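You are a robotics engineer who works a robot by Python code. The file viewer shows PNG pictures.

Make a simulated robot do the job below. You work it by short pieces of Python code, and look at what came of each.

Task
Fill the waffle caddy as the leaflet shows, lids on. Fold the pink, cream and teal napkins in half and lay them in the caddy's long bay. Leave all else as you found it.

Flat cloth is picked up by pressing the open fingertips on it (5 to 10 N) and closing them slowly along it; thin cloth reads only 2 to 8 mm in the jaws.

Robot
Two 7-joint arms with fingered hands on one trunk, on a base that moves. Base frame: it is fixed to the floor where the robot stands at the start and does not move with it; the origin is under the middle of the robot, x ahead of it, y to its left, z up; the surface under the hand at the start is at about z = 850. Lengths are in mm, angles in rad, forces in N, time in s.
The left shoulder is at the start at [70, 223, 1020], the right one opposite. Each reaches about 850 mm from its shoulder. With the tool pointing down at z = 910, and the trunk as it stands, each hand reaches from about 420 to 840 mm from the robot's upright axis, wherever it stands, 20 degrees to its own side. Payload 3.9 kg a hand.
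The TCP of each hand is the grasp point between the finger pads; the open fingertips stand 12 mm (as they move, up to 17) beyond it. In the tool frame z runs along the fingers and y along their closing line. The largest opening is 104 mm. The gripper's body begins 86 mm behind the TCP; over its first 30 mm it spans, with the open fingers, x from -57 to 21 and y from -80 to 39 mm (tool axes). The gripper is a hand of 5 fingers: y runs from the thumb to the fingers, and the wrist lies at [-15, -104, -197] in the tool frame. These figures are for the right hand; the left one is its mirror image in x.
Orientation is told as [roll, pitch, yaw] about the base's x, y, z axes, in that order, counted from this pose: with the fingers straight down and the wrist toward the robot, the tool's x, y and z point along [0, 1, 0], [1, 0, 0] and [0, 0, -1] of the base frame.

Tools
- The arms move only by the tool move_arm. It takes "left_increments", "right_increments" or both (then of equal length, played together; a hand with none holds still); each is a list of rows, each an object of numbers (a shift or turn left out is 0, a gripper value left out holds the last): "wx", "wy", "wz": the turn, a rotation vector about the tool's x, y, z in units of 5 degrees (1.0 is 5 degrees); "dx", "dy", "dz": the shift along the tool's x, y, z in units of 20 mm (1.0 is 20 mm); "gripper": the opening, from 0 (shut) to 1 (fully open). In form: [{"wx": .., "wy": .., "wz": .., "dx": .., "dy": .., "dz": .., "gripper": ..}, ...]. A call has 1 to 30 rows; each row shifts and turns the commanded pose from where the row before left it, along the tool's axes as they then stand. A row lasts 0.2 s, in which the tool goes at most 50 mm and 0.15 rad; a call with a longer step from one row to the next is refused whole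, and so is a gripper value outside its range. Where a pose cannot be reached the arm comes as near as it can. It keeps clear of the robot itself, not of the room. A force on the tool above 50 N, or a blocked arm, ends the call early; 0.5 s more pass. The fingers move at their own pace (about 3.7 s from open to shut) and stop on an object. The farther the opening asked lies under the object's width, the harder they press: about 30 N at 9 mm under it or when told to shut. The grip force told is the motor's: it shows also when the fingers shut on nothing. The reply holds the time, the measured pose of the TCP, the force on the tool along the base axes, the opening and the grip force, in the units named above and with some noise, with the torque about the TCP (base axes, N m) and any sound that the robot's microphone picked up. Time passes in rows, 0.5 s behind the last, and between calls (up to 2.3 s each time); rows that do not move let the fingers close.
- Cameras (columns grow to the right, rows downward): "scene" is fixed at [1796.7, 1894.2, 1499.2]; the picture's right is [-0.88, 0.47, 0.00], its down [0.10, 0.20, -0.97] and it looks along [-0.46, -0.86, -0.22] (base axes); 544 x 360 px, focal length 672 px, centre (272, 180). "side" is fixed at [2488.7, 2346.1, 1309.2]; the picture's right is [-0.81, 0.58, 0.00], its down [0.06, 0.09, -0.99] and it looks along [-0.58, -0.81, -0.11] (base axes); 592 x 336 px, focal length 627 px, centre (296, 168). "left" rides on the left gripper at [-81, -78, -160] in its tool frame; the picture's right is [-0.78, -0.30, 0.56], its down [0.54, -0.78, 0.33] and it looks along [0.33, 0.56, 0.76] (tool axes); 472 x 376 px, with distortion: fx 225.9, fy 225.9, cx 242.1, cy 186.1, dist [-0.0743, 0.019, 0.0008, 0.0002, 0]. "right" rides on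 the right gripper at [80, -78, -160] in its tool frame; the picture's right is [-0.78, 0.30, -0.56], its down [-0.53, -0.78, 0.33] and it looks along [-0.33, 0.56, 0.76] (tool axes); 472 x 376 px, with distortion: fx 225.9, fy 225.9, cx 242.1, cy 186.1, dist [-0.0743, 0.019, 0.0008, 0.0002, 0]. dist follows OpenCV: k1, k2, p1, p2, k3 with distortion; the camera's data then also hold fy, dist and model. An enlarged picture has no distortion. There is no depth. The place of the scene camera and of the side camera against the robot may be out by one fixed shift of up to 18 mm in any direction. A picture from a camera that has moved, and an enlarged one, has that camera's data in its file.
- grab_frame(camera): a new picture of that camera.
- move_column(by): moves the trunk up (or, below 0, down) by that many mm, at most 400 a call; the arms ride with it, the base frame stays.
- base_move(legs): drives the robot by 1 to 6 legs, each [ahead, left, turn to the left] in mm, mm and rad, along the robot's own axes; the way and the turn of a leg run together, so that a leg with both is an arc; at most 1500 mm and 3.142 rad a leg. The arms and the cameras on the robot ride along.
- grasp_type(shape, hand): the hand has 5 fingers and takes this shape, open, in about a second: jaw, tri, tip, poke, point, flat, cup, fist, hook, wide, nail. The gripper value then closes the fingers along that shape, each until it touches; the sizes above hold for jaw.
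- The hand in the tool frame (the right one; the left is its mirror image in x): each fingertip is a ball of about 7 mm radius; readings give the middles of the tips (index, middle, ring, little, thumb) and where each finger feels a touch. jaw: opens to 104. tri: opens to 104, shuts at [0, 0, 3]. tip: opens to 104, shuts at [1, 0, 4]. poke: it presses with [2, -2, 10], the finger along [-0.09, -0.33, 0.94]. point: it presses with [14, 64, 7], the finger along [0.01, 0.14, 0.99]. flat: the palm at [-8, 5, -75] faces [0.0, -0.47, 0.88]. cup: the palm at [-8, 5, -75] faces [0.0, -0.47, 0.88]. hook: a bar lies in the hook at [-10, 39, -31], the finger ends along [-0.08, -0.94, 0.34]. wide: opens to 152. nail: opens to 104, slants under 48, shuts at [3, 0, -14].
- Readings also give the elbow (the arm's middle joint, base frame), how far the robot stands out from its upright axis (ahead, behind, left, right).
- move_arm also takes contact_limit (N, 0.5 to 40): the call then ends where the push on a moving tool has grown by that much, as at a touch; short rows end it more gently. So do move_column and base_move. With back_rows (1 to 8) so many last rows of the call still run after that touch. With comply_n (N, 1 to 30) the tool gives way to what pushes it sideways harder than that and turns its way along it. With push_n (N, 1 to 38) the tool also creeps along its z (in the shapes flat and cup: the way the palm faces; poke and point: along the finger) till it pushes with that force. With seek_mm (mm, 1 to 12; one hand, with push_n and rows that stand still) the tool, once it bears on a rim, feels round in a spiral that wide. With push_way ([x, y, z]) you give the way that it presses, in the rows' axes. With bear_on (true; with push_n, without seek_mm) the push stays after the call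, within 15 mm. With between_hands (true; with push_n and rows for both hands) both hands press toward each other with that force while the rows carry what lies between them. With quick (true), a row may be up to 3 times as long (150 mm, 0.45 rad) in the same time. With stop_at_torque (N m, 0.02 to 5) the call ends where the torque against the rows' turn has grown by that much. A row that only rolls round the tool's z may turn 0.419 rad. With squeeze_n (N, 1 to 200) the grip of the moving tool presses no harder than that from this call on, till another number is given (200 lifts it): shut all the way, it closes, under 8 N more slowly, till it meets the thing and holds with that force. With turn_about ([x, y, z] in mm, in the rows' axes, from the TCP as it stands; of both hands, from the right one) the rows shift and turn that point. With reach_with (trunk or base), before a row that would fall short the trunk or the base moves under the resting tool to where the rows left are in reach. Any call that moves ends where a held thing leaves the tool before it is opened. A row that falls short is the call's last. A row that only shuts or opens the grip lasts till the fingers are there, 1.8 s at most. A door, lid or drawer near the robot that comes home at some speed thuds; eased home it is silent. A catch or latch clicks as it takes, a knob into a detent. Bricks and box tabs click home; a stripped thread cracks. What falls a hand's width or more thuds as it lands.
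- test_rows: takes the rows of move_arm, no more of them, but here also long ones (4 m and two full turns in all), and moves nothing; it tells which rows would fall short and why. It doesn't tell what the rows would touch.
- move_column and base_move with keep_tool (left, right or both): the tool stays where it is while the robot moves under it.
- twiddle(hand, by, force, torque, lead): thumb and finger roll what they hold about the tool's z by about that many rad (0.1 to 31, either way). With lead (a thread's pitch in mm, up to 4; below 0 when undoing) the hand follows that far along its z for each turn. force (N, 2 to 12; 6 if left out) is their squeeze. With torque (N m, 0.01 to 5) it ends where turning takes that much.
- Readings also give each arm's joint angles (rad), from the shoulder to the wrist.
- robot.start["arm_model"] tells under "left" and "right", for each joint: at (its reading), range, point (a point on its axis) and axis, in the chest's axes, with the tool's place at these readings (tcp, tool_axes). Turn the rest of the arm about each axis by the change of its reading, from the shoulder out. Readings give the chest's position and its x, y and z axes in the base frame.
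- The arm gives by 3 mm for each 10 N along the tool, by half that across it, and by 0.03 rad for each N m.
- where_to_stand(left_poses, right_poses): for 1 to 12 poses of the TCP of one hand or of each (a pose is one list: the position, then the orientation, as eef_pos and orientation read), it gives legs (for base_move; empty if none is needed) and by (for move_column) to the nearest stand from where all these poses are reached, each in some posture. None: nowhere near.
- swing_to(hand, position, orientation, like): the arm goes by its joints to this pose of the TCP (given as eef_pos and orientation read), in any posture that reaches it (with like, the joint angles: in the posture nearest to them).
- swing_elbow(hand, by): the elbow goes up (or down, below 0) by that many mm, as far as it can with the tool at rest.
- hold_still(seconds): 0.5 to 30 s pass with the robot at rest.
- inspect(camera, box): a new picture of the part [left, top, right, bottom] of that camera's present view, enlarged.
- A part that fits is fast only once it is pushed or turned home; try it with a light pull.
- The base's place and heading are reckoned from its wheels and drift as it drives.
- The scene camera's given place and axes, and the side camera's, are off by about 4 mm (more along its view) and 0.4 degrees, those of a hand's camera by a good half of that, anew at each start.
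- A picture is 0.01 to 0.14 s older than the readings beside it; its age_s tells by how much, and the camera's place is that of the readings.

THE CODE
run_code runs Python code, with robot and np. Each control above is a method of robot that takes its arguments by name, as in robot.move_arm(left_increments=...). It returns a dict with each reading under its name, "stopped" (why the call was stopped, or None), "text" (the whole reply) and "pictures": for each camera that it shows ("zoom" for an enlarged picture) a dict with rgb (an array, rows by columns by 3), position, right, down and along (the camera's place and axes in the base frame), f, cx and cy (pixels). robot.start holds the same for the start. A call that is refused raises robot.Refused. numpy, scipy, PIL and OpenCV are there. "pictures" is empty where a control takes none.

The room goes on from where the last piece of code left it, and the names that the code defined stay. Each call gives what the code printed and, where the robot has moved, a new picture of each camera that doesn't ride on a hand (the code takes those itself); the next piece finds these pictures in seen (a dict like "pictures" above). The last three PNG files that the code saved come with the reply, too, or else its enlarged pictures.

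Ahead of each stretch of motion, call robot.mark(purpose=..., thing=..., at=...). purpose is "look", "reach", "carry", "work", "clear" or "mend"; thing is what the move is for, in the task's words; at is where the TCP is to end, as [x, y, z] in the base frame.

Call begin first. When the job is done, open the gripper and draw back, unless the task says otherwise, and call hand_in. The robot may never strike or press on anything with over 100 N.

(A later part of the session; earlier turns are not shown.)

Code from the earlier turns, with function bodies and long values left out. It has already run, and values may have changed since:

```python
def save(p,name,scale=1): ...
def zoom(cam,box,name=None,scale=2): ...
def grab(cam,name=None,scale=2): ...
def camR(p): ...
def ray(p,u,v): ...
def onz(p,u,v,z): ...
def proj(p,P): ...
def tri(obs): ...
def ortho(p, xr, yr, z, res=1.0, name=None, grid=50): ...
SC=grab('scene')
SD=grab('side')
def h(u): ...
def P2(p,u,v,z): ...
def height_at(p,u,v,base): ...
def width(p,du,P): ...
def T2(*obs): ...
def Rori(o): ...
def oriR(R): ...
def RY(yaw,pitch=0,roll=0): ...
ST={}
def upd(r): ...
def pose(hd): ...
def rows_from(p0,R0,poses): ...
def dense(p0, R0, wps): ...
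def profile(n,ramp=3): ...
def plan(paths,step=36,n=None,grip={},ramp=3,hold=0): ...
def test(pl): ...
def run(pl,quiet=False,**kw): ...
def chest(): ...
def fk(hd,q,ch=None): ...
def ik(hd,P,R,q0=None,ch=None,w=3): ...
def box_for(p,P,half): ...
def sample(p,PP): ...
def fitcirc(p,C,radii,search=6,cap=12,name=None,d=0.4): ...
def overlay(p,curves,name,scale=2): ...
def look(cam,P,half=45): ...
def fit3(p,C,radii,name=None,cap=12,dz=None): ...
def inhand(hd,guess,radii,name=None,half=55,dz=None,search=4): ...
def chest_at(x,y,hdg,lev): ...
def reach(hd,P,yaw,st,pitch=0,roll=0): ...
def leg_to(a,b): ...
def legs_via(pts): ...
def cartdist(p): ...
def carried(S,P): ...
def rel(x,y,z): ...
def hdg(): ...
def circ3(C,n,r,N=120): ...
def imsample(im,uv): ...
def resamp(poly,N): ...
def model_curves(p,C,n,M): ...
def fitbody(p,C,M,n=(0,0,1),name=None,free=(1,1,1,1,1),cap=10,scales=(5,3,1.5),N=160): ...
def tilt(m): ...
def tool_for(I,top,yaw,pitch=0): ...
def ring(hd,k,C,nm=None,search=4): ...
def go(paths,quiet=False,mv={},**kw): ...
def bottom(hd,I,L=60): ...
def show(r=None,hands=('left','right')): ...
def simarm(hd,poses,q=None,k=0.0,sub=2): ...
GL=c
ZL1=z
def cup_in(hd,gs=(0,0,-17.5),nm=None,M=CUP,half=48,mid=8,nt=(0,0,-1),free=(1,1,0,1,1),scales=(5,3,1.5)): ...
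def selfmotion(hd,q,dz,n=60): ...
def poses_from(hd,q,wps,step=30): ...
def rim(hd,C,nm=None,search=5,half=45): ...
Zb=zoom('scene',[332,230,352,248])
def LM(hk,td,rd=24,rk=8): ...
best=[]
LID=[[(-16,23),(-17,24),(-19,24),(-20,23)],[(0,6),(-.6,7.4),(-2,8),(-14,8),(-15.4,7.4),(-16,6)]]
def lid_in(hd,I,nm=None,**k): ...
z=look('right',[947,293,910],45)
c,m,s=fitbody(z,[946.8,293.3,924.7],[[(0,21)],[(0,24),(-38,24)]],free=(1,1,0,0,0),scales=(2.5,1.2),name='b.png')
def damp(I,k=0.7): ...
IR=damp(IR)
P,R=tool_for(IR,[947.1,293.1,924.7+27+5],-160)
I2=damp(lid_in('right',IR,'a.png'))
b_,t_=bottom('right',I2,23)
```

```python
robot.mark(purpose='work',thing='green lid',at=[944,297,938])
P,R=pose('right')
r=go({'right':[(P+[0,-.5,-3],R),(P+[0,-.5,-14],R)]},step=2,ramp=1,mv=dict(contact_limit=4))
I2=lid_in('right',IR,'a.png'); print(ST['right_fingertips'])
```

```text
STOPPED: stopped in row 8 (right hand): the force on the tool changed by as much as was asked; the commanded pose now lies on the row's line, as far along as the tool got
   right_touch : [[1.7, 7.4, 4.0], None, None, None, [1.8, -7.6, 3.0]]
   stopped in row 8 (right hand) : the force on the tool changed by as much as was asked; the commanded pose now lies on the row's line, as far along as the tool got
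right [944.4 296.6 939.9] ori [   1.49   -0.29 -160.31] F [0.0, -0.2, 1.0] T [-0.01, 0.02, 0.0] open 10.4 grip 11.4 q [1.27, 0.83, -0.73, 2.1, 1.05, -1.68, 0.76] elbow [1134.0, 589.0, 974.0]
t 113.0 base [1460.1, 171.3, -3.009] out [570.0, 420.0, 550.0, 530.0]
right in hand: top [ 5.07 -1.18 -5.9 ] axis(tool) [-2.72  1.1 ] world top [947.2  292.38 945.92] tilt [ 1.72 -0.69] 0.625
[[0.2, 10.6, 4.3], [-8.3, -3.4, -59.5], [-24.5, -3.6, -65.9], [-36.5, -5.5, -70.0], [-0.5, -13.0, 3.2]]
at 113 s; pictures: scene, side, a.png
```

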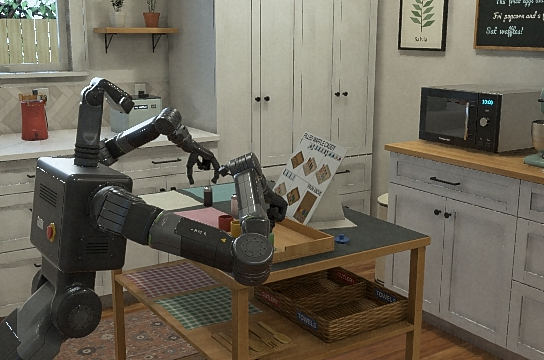

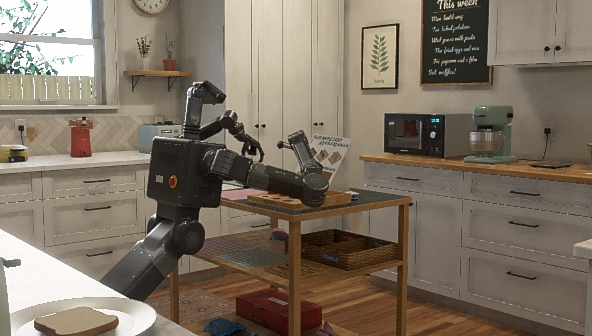

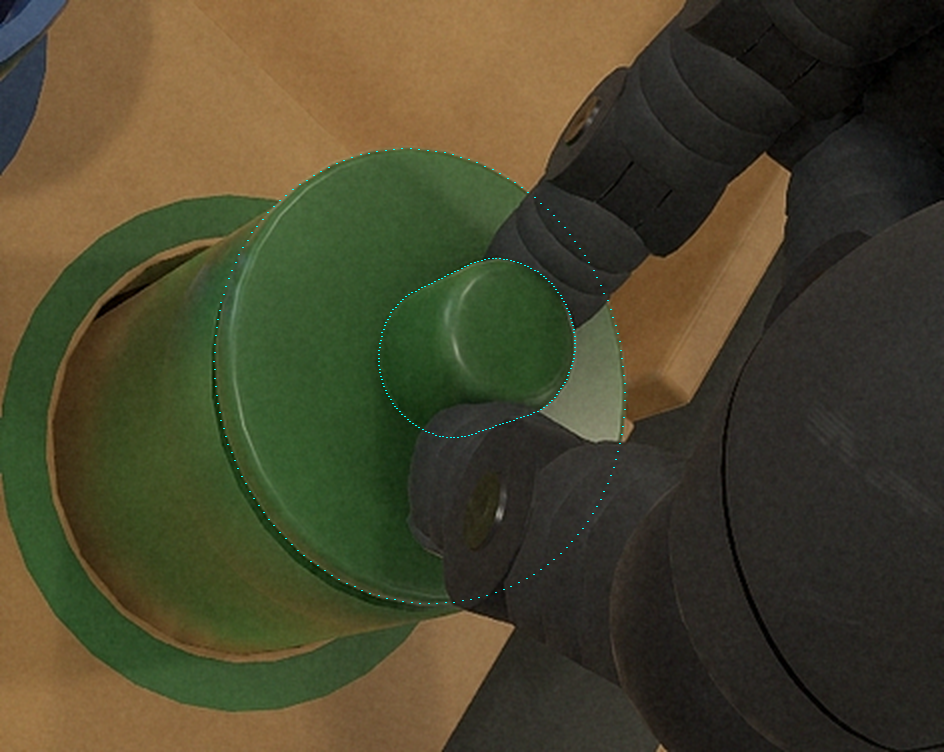

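```python
r=upd(robot.move_arm(right_increments=[{}]*7,push_n=20)); print(r['text'])
I2=lid_in('right',IR,'a.png')
```

```text
time: 114.5
left_eef_pos: [986.9, -91.6, 1009.4]
left_orientation: [0.0, -0.009, 3.002]
left_force: [-0.1, -0.1, 0.0]
left_mean force: [-0.19, -0.13, 0.08]
left_ft_torque: [0.02, -0.01, -0.01]
left_opening: 58.0
left_finger_force: 0.0
left_shape: tri
left_fingertips: [[-9.9, 35.6, 4.3], [7.5, 35.5, 3.9], [25.3, -7.1, -55.7], [36.3, -8.2, -61.8], [-0.1, -36.6, 4.1]]
left_joint angles: [1.754, 0.932, -1.115, 1.977, 1.326, -1.525, 0.731]
left_elbow: [1261.0, -334.0, 1077.0]
right_eef_pos: [944.2, 296.2, 939.1]
right_orientation: [0.03, -0.016, -2.799]
right_force: [0.2, 0.9, 18.5]
right_mean force: [0.45, 1.19, 15.53]
right_ft_torque: [-0.02, -0.07, -0.03]
right_opening: 11.7
right_finger_force: 15.3
right_shape: tip
right_fingertips: [[1.4, 9.7, 2.3], [-8.6, -1.8, -58.7], [-24.5, -3.6, -65.9], [-37.0, -5.2, -71.7], [0.3, -12.9, 2.6]]
right_touch: [[3.0, 7.4, 5.6], -, -, -, [2.0, -11.2, 6.4]]
right_joint angles: [1.262, 0.834, -0.73, 2.105, 1.038, -1.663, 0.759]
right_elbow: [1135.0, 589.0, 973.0]
right joints allow a turn about the tool's z of: [2.618, -3.491]
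trunk travel left (down, up): [-185.0, 207.0]
robot x, y, heading: [1460.1, 171.3, -3.009]
stands out: [570.0, 420.0, 550.0, 530.0]
chest position: [1445.6, 169.2, 1067.2]
chest axes: [[-0.9798, -0.1298, -0.1521], [0.1314, -0.9913, -0.0005], [-0.1507, -0.0205, 0.9884]]
right in hand: top [ 4.7 -1.1 -5.9] axis(tool) [-2.55  0.53] world top [946.84 292.34 945.12] tilt [ 1.64 -0.29] 0.614
at 115 s; pictures: scene, side, a.png
```

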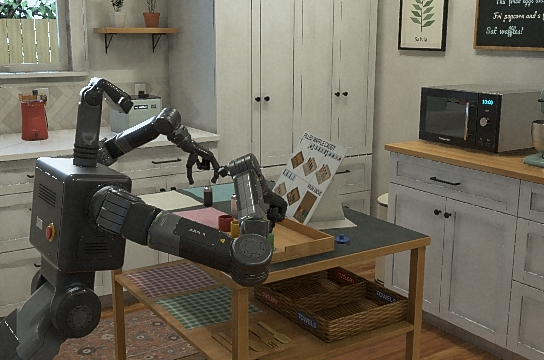

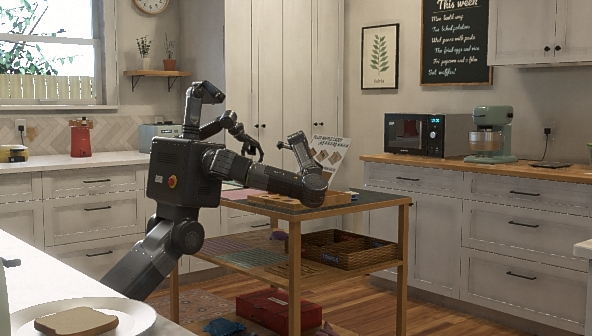

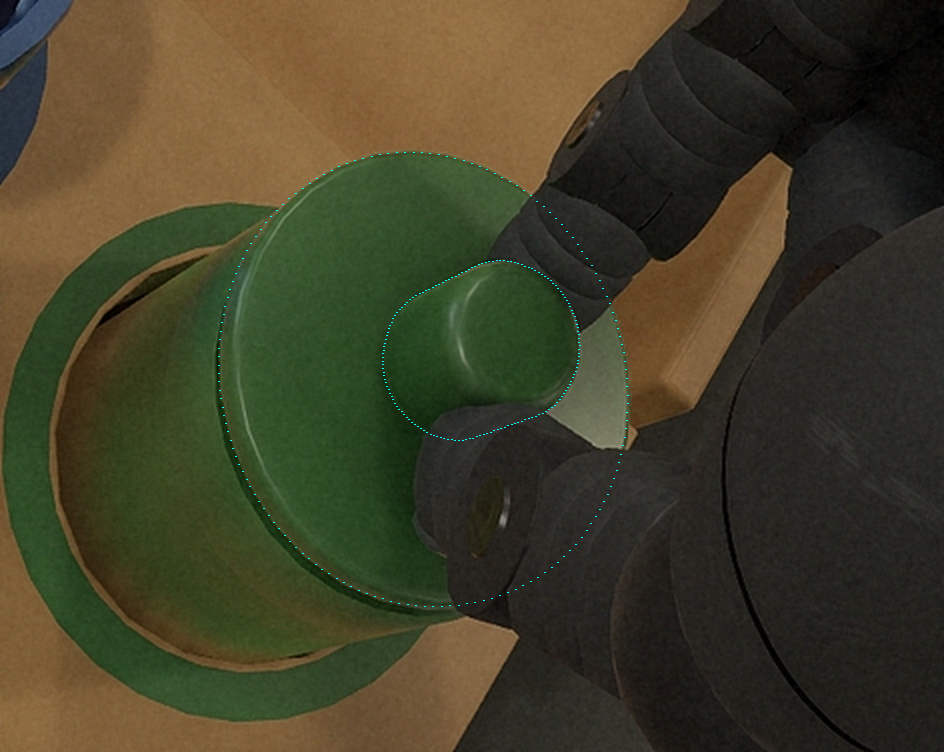

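```python
z=look('left',[947,291,925],45); save(z,'a.png',2)
uv=proj(SC,[951.6,274.7,922])[0]; print(uv); zoom('scene',[int(uv[0]-22),int(uv[1]-15),int(uv[0]+22),int(uv[1]+15)],'b.png',2)
uv=proj(SD,[951.6,274.7,922])[0]; zoom('side',[int(uv[0]-22),int(uv[1]-13),int(uv[0]+22),int(uv[1]+13)],'c.png',2)
```

```text
Traceback (most recent call last):
  File "code68", line 2, in <module>
    z=look('left',[947,291,925],45); save(z,'a.png',2)
  File "code11", line 115, in look
    p=grab(cam); return zoom(cam,box_for(p,P,half))
                        ~~~~^^^^^^^^^^^^^^^^^^^^^^^
  File "code2", line 3, in zoom
    r=robot.inspect(camera=cam,box=box); z=r['pictures']['zoom']
Refused: 604 is not a number from 0 to 472
at 115 s; pictures: none, as the robot has not moved
```

```python
def fz(cam,P,w=22,nm='a.png'):
    p=SC if cam=='scene' else SD; uv=proj(p,P)[0]; hh=w*p['rgb'].shape[0]/p['rgb'].shape[1]
    return zoom(cam,[int(uv[0]-w),int(uv[1]-hh),int(uv[0]+w),int(uv[1]+hh)],nm,2)
fz('scene',[951.6,274.7,922],30,'a.png'); fz('side',[951.6,274.7,922],30,'b.png')
save(look('right',[947,292,922],28),'c.png',2)
```

```text
at 115 s; pictures: a.png, b.png, c.png
```

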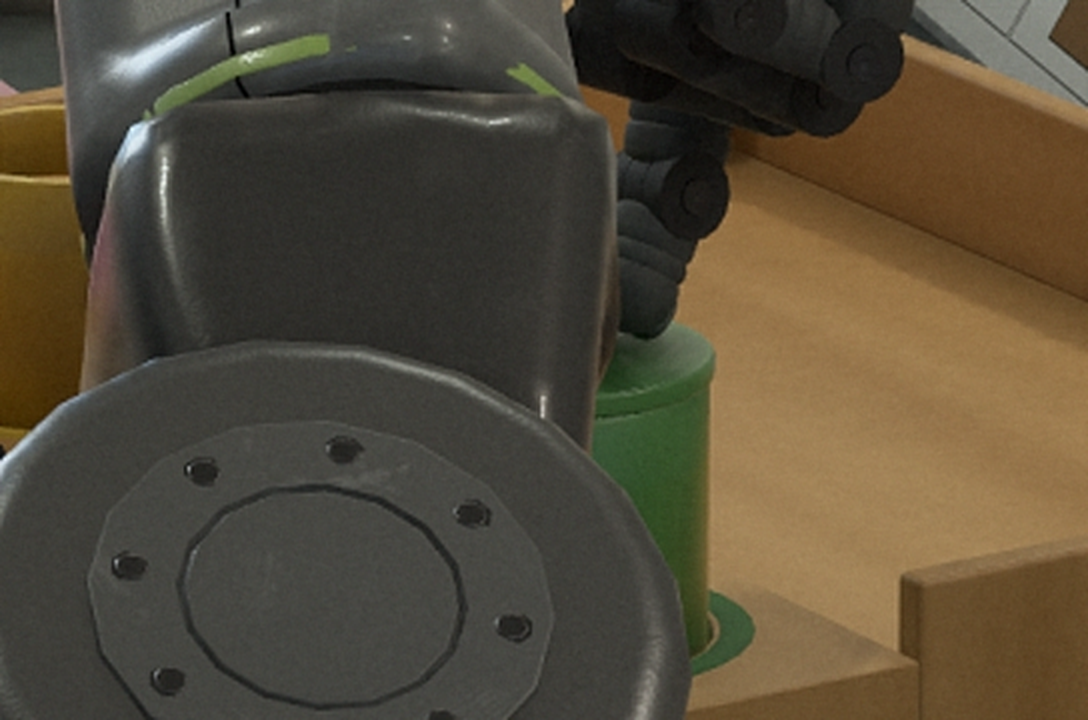

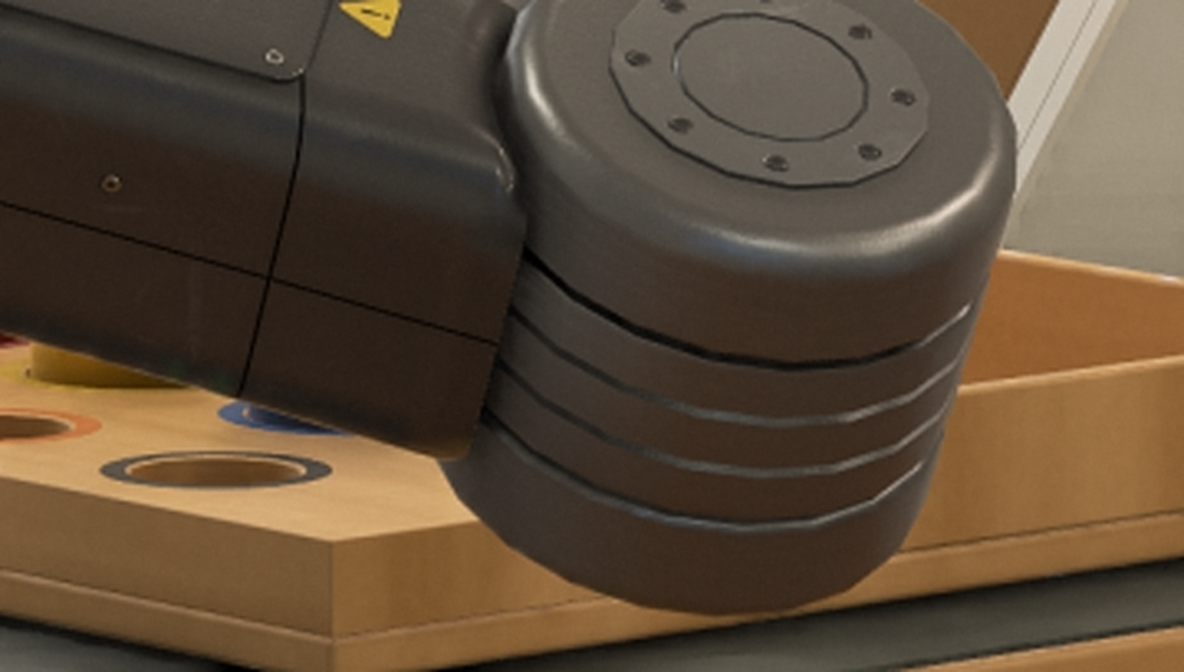

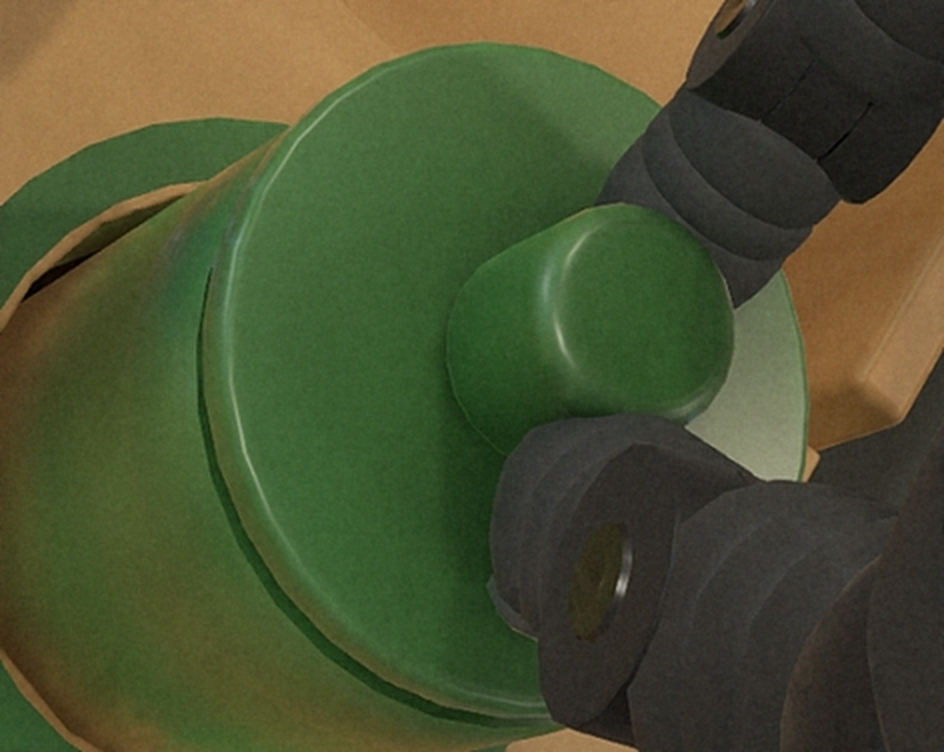

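```python
P,R=pose('right')
r=run(plan({'right':[(P+[0,0,6],R)]},n=3,ramp=1,hold=3))
save(look('right',[947,292,922],34),'a.png',2); fz('scene',[951.6,274.7,922],30,'b.png')
```

```text
right_mean force : [0.38, 0.25, 9.34]
   right_touch : [[2.1, 7.2, 5.0], None, None, None, [1.8, -10.3, 3.7]]
right [943.7 296.2 939.1] ori [   1.78   -0.57 -160.49] F [0.4, 0.3, 9.4] T [-0.03, 0.03, -0.03] open 11.7 grip 15.3 q [1.26, 0.83, -0.73, 2.1, 1.04, -1.67, 0.76] elbow [1135.0, 589.0, 973.0]
t 115.8 base [1460.1, 171.3, -3.009] out [570.0, 420.0, 550.0, 530.0]
at 116 s; pictures: scene, side, a.png, b.png
```

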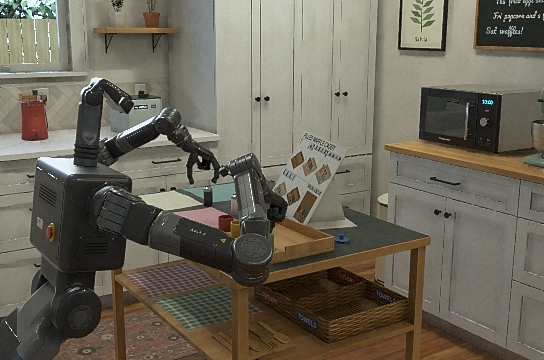

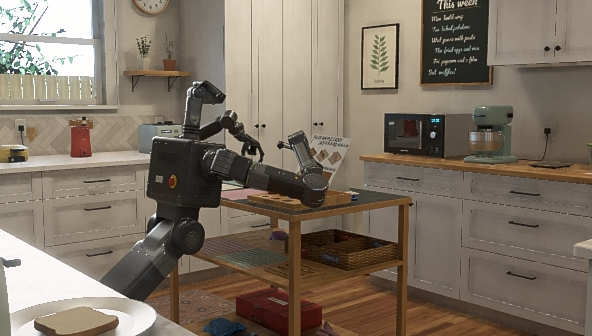

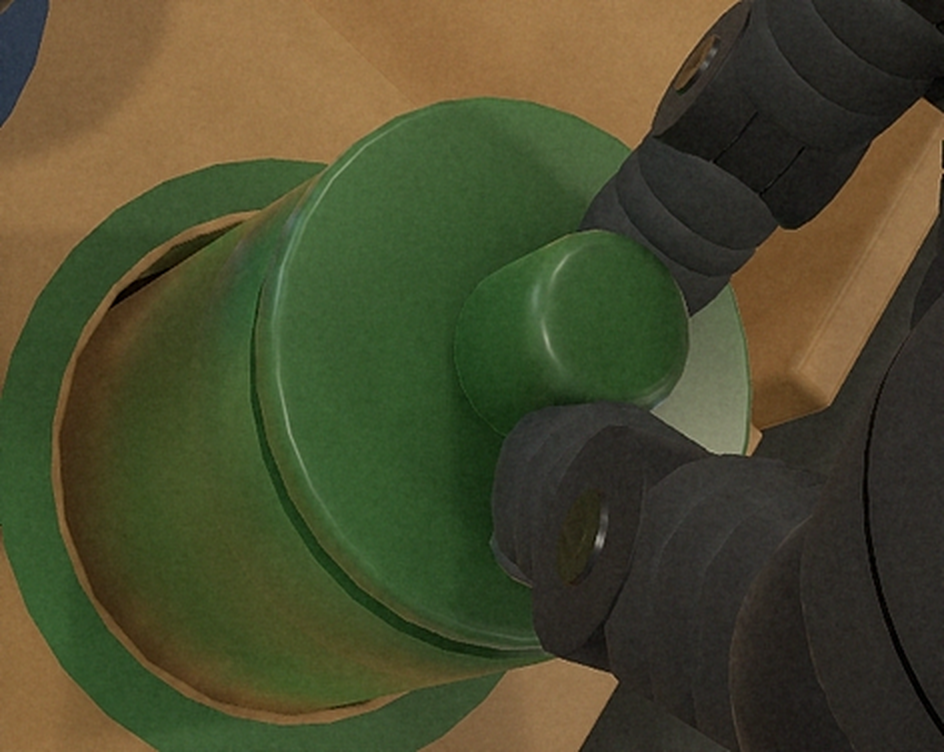

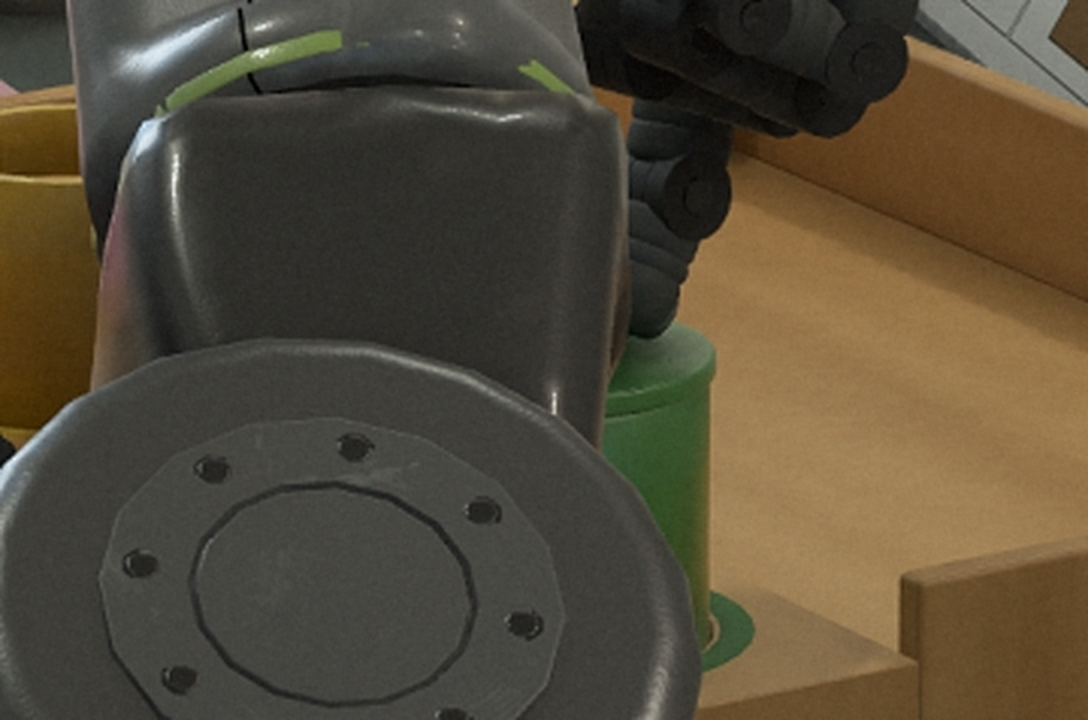

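```python
P,R=pose('right')
r=run(plan({'right':[(P+[0,0,9],R)]},n=4,ramp=1,hold=3))
save(look('right',[947,292,922],34),'a.png',2); fz('scene',[951.6,274.7,922],30,'b.png')
```

```text
right_mean force : [0.04, 0.12, -0.55]
   right_touch : [[2.7, 6.0, 4.3], None, None, None, [2.0, -7.8, 2.8]]
right [944.3 296.  943.7] ori [   1.72   -0.23 -160.43] F [0.0, 0.1, -0.6] T [-0.02, 0.03, 0.0] open 11.7 grip 7.0 q [1.28, 0.83, -0.73, 2.1, 1.06, -1.69, 0.76] elbow [1132.0, 587.0, 976.0]
t 117.3 base [1460.1, 171.3, -3.009] out [570.0, 420.0, 550.0, 530.0]
at 117 s; pictures: scene, side, a.png, b.png
```

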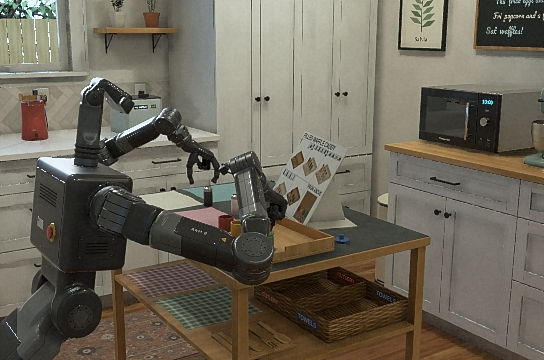

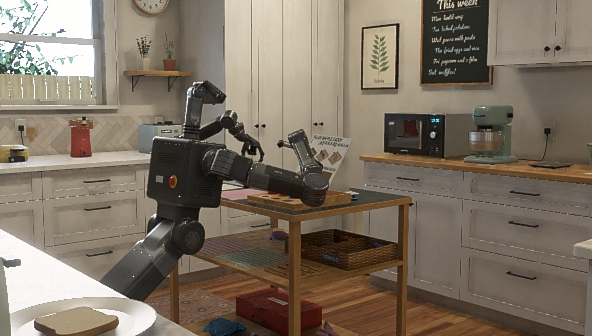

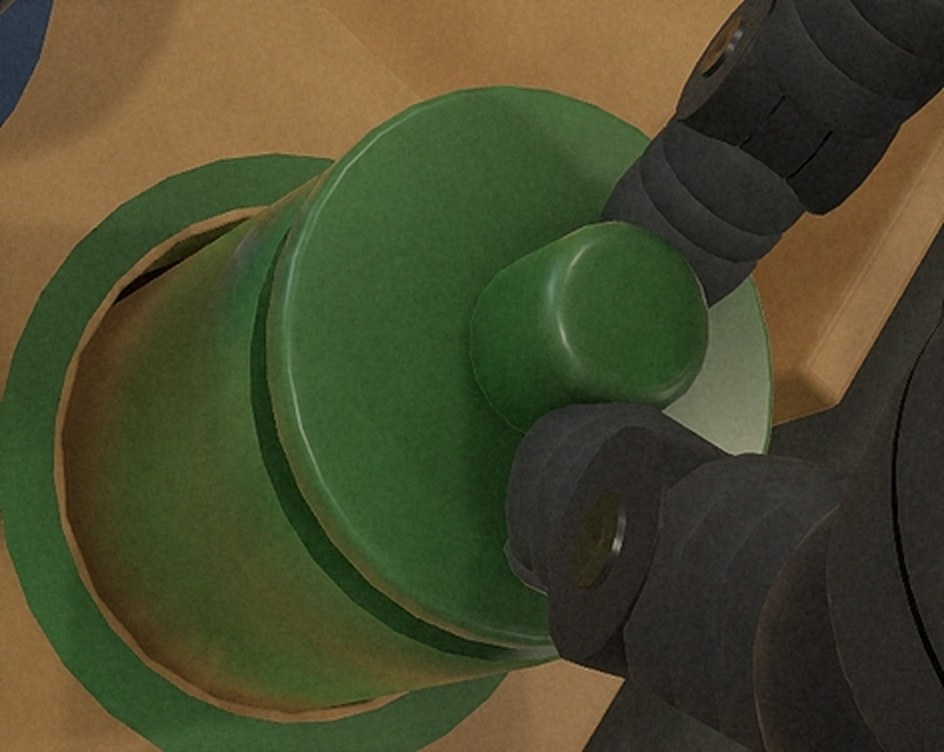

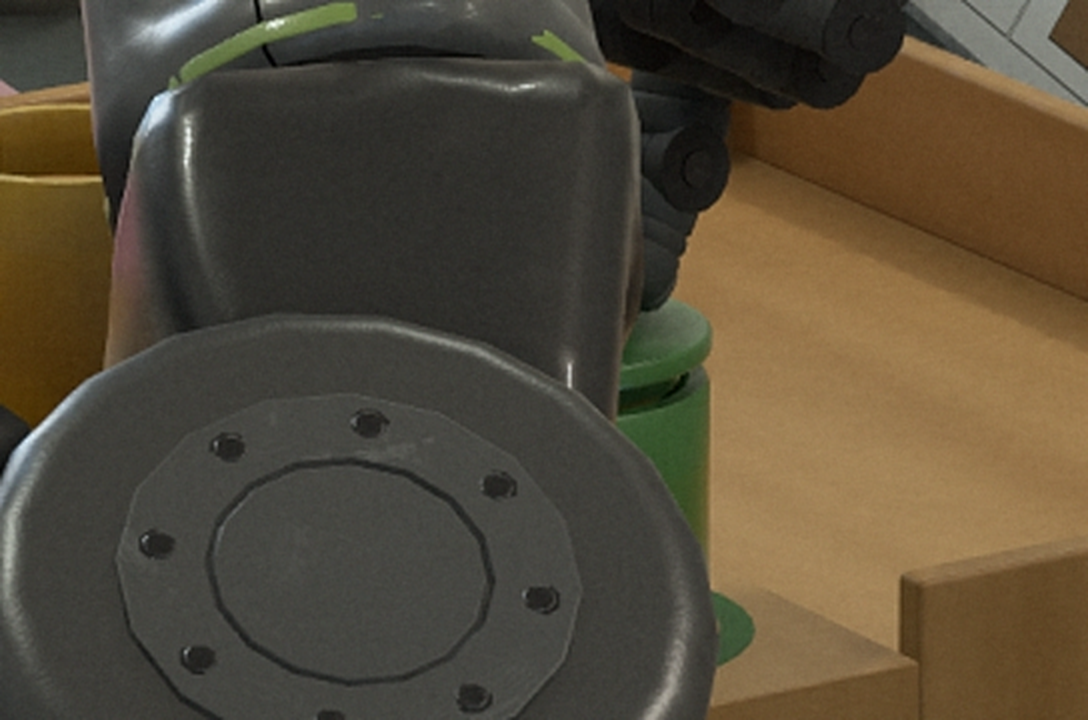

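```python
P,R=pose('right')
r=run(plan({'right':[(P+[0.3,0.2,8],R)]},n=3,ramp=1))
I2=damp(lid_in('right',IR,'a.png')); b_,t_=bottom('right',I2,21); c,s=rim('right',[947.1,293.1,924.7],search=2); print(b_,t_,c,s)
```

```text
right_touch : [[2.5, 5.8, 2.8], None, None, None, [1.9, -8.1, 3.5]]
right [944.8 295.9 951.4] ori [   1.72   -0.23 -160.43] F [0.2, 0.1, -0.6] T [-0.03, 0.04, -0.01] open 12.0 grip 6.0 q [1.3, 0.82, -0.72, 2.09, 1.07, -1.71, 0.76] elbow [1130.0, 585.0, 979.0]
t 118.2 base [1460.1, 171.3, -3.009] out [570.0, 420.0, 550.0, 530.0]
right in hand: top [ 5.22 -1.64 -5.89] axis(tool) [-2.94  1.34] world top [948.05 291.71 957.44] tilt [ 1.89 -0.62] 0.631
[947.37 291.92 936.45] [1.21 0.07] [947.02 293.01 924.7 ] 0.5
at 118 s; pictures: scene, side, a.png
```

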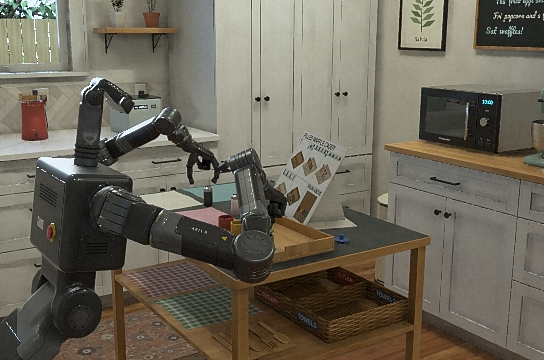

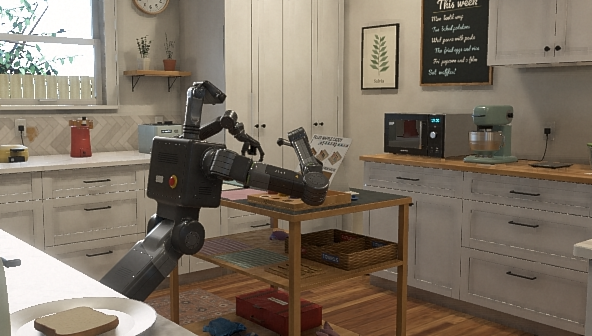

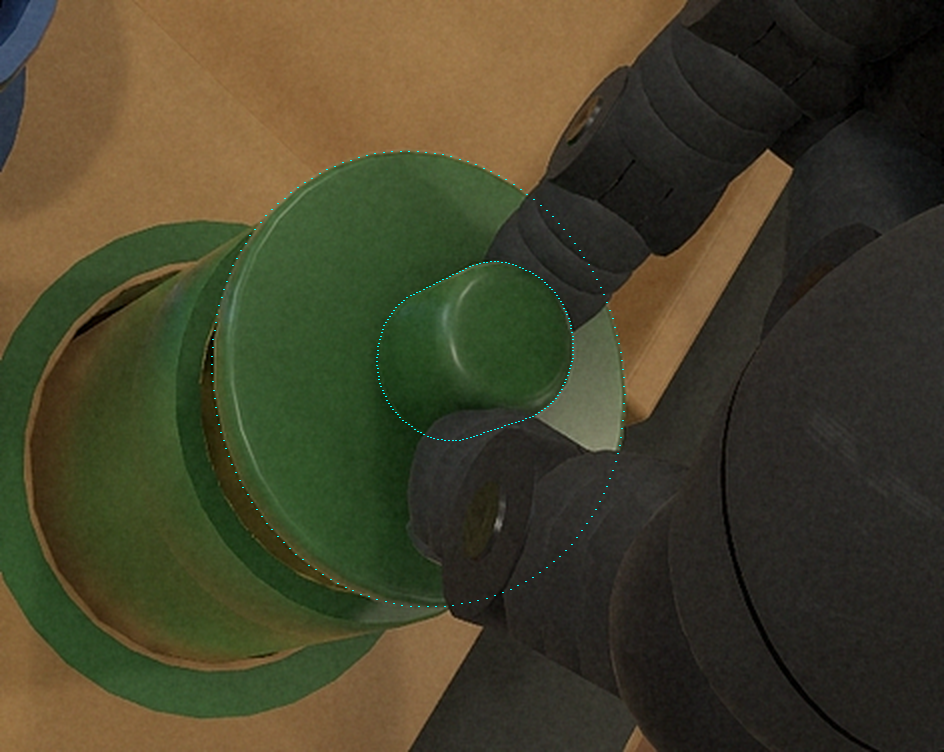

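```python
P,R=pose('right')
r=run(plan({'right':[(P+[-0.1,0.9,-4],R),(P+[-0.1,0.9,-11],R)]},n=4,ramp=1))
r=upd(robot.move_arm(right_increments=[{}]*10,push_n=34)); show(r,['right']); print(ST['right_fingertips'])
I2=lid_in('right',IR,'a.png'); fz('scene',[951.6,274.7,922],30,'b.png')
```

```text
right_touch : [[2.0, 6.1, 4.3], None, None, None, [1.9, -8.1, 3.8]]
right [944.8 297.3 940.6] ori [   1.72   -0.23 -160.43] F [-0.2, 0.1, -0.2] T [0.0, -0.02, 0.0] open 12.0 grip 7.0 q [1.27, 0.83, -0.73, 2.1, 1.05, -1.68, 0.76] elbow [1134.0, 589.0, 974.0]
t 119.5 base [1460.1, 171.3, -3.009] out [570.0, 420.0, 550.0, 530.0]
   right_mean force : [1.11, 2.26, 26.18]
   right_touch : [[2.6, 8.3, 5.9], None, None, None, [2.8, -12.8, 8.5]]
right [944.7 296.6 938.7] ori [   2.01   -1.32 -160.6 ] F [1.0, 3.5, 33.7] T [0.0, -0.26, -0.03] open 13.5 grip 14.9 q [1.25, 0.84, -0.72, 2.1, 1.03, -1.66, 0.76] elbow [1137.0, 590.0, 971.0]
t 121.7 base [1460.1, 171.3, -3.011] out [570.0, 420.0, 550.0, 540.0]
[[1.1, 10.3, 2.3], [-8.2, -2.4, -57.3], [-24.5, -3.6, -65.9], [-37.0, -5.2, -71.7], [-0.1, -12.0, 2.1]]
right in hand: top [ 4.51 -0.61 -5.9 ] axis(tool) [-2.29  0.01] world top [946.84 292.79 944.73] tilt [1.34 0.17] 0.622
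at 122 s; pictures: scene, side, a.png, b.png
```

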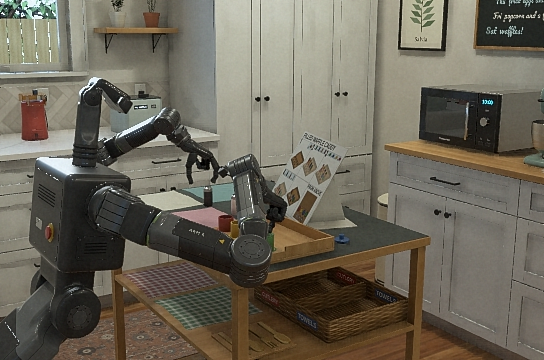

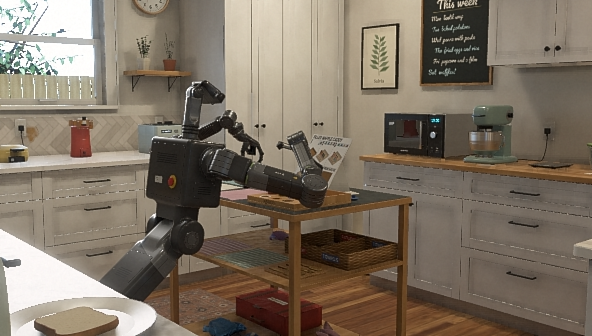

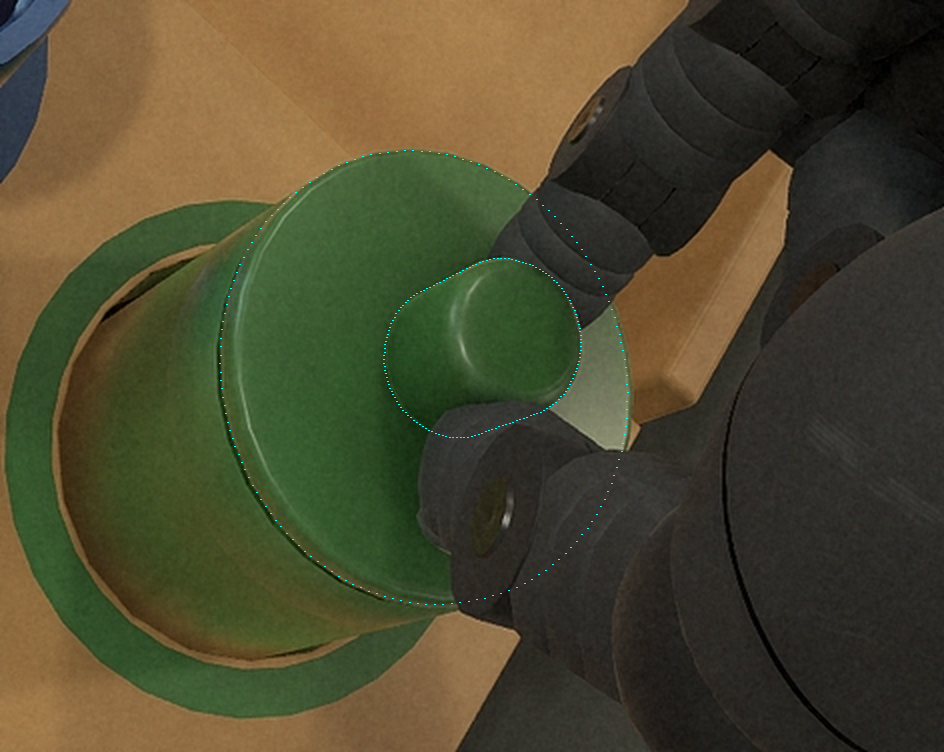

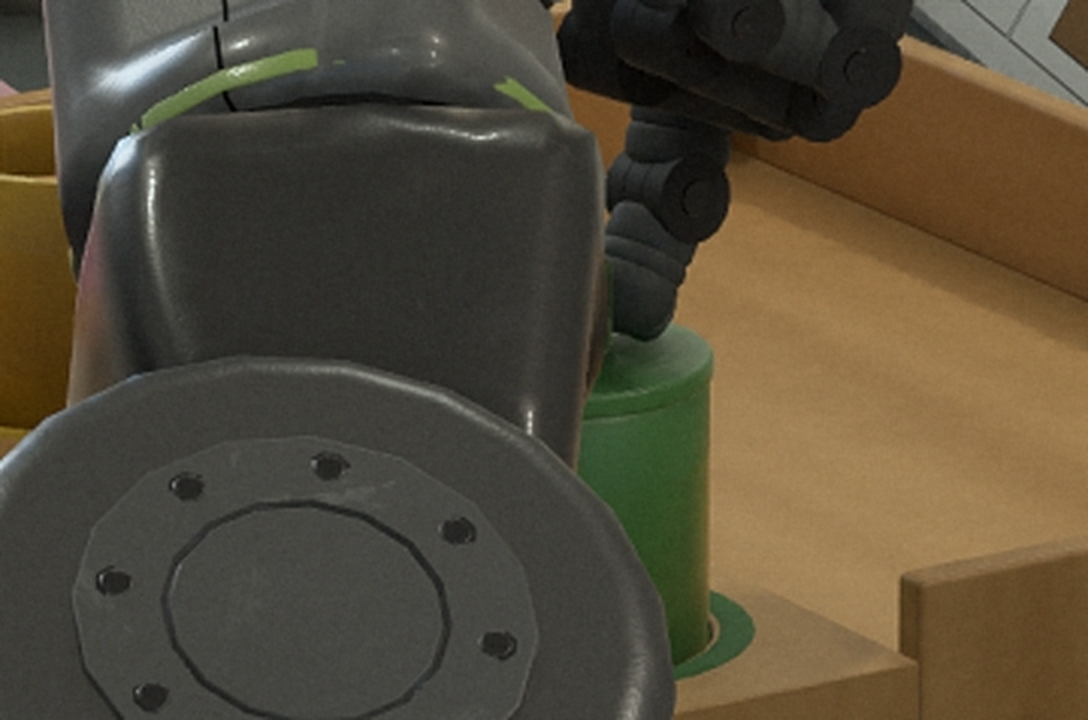

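```python
P,R=pose('right')
r=run(plan({'right':[(P+[0,0,21],R)]},n=6,ramp=2,hold=3))
if ST['right_eef_pos'][2]<942:
    P,R=pose('right'); r=run(plan({'right':[(P+[0,0,943.5-P[2]+max(0,ST['right_force'][2])*0.45],R)]},n=3,ramp=1,hold=3))
save(look('right',[947,292,922],34),'a.png',2); fz('scene',[951.6,274.7,922],30,'b.png')
```

```text
right_mean force : [0.2, -0.02, -0.54]
   right_touch : [[1.7, 6.0, 3.8], None, None, None, [2.0, -7.4, 3.3]]
right [944.9 296.2 941.6] ori [   1.49   -0.52 -160.31] F [0.1, -0.1, -0.5] T [0.0, 0.02, -0.02] open 10.4 grip 6.7 q [1.27, 0.83, -0.72, 2.11, 1.05, -1.69, 0.76] elbow [1133.0, 588.0, 974.0]
t 123.6 base [1460.1, 171.3, -3.009] out [570.0, 420.0, 550.0, 530.0]
   right_mean force : [0.02, -0.12, -0.47]
   right_touch : [[2.0, 5.5, 3.3], None, None, None, [2.1, -7.4, 3.0]]
right [944.5 296.3 942.8] ori [   1.49   -0.4  -160.31] F [0.1, -0.2, -0.5] T [0.0, 0.03, -0.03] open 10.4 grip 6.8 q [1.27, 0.83, -0.72, 2.1, 1.05, -1.69, 0.76] elbow [1133.0, 587.0, 974.0]
t 124.9 base [1460.1, 171.3, -3.009] out [570.0, 420.0, 550.0, 530.0]
at 125 s; pictures: scene, side, a.png, b.png
```

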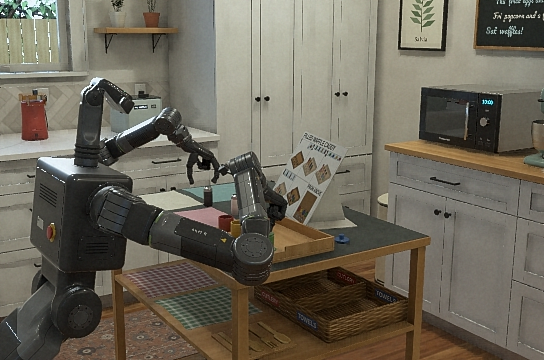

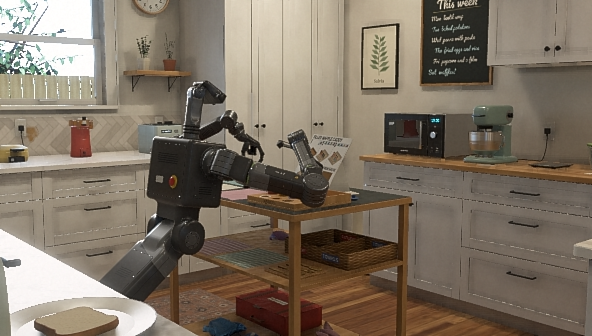

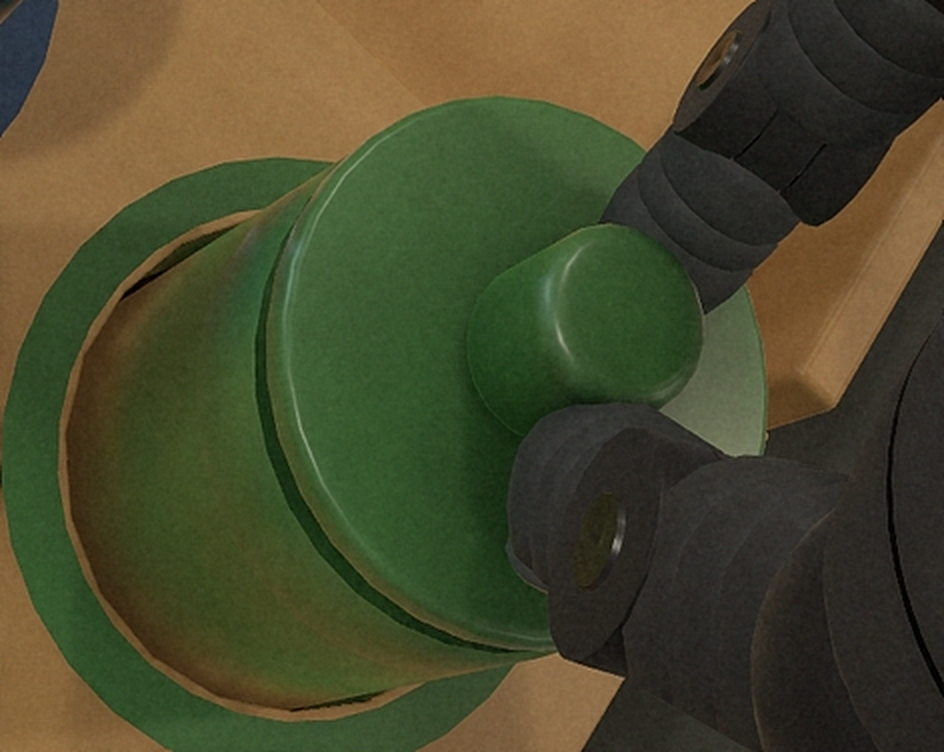

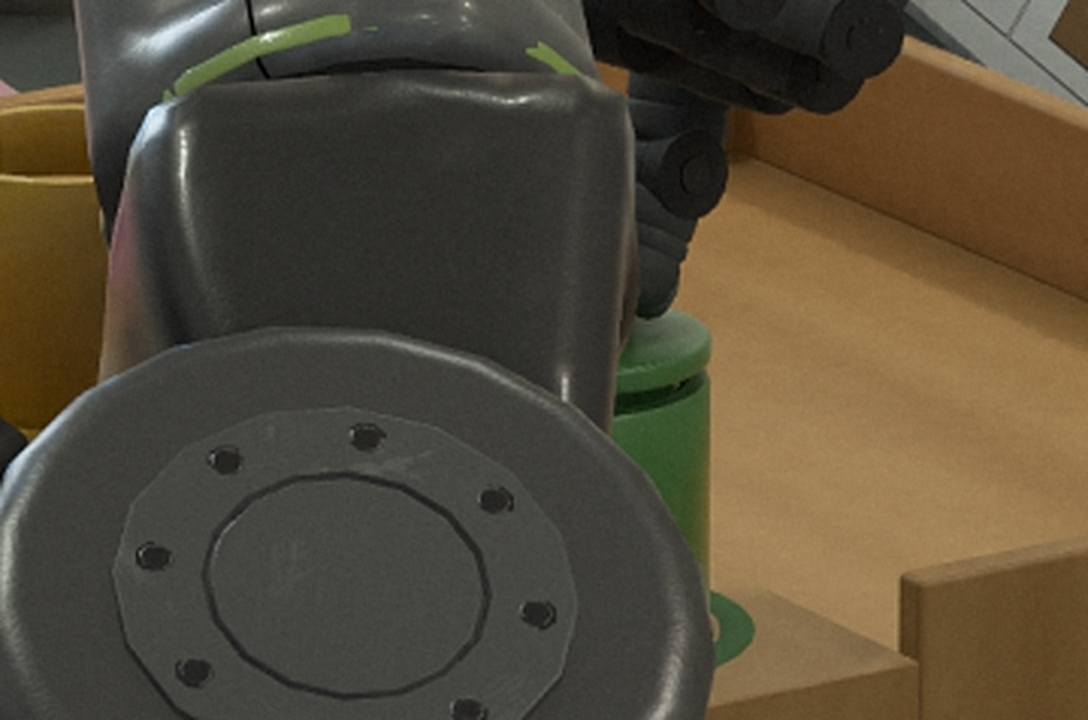

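```python
P,R=pose('right')
r=run(plan({'right':[(P+[0.2,0.5,7],R),(P+[0.3,0.9,-2.2],R)]},n=6,ramp=1))
r=upd(robot.move_arm(right_increments=[{}]*6,push_n=20)); show(r,['right'])
robot.mark(purpose='clear',thing='green lid',at=[935,296,985])
F=ST['right_force'][2]
r=upd(robot.move_arm(right_increments=[dict(dz=-F*0.27/20),dict(dz=-F*0.22/20)])); show(r,['right'])
r=upd(robot.move_arm(right_increments=[dict(gripper=32/104)])); show(r,['right'])
save(look('right',[947,292,922],34),'a.png',2); fz('scene',[951.6,274.7,922],30,'b.png')
```

```text
right_touch : [[2.2, 6.2, 4.3], None, None, None, [1.7, -8.0, 2.9]]
right [944.7 297.5 941.4] ori [   1.49   -0.4  -160.31] F [0.2, -0.2, -0.5] T [0.01, 0.04, -0.03] open 10.4 grip 6.5 q [1.27, 0.83, -0.72, 2.1, 1.05, -1.68, 0.76] elbow [1134.0, 588.0, 973.0]
t 126.6 base [1460.1, 171.3, -3.009] out [570.0, 420.0, 550.0, 530.0]
   right_mean force : [0.07, 0.92, 15.09]
   right_touch : [[4.5, 7.9, 6.9], None, None, None, [3.7, -10.9, 5.2]]
right [944.2 296.3 938.9] ori [   1.89   -1.09 -160.49] F [-0.5, 0.4, 18.3] T [-0.09, -0.01, -0.03] open 11.7 grip 14.7 q [1.25, 0.83, -0.72, 2.11, 1.03, -1.66, 0.76] elbow [1136.0, 589.0, 970.0]
t 128.2 base [1460.1, 171.3, -3.009] out [570.0, 420.0, 550.0, 530.0]
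   right_touch : [[5.1, 7.2, 6.3], None, None, None, [3.2, -8.0, 1.6]]
right [944.3 297.  939.1] ori [   1.89   -0.52 -160.71] F [-0.8, -0.2, 3.7] T [-0.06, 0.08, -0.03] open 11.2 grip 15.1 q [1.26, 0.83, -0.72, 2.1, 1.04, -1.68, 0.76] elbow [1135.0, 589.0, 971.0]
t 128.9 base [1460.1, 171.3, -3.009] out [570.0, 420.0, 550.0, 530.0]
   right_mean force : [-0.09, -0.15, 0.04]
right [944.7 297.2 939.1] ori [   1.89   -0.4  -160.6 ] F [0.1, -0.2, -0.3] T [0.01, 0.03, -0.03] open 34.3 grip 0.1 q [1.26, 0.83, -0.72, 2.11, 1.04, -1.68, 0.76] elbow [1135.0, 589.0, 972.0]
t 130.9 base [1460.1, 171.3, -3.009] out [570.0, 420.0, 550.0, 530.0]
at 131 s; pictures: scene, side, a.png, b.png
```

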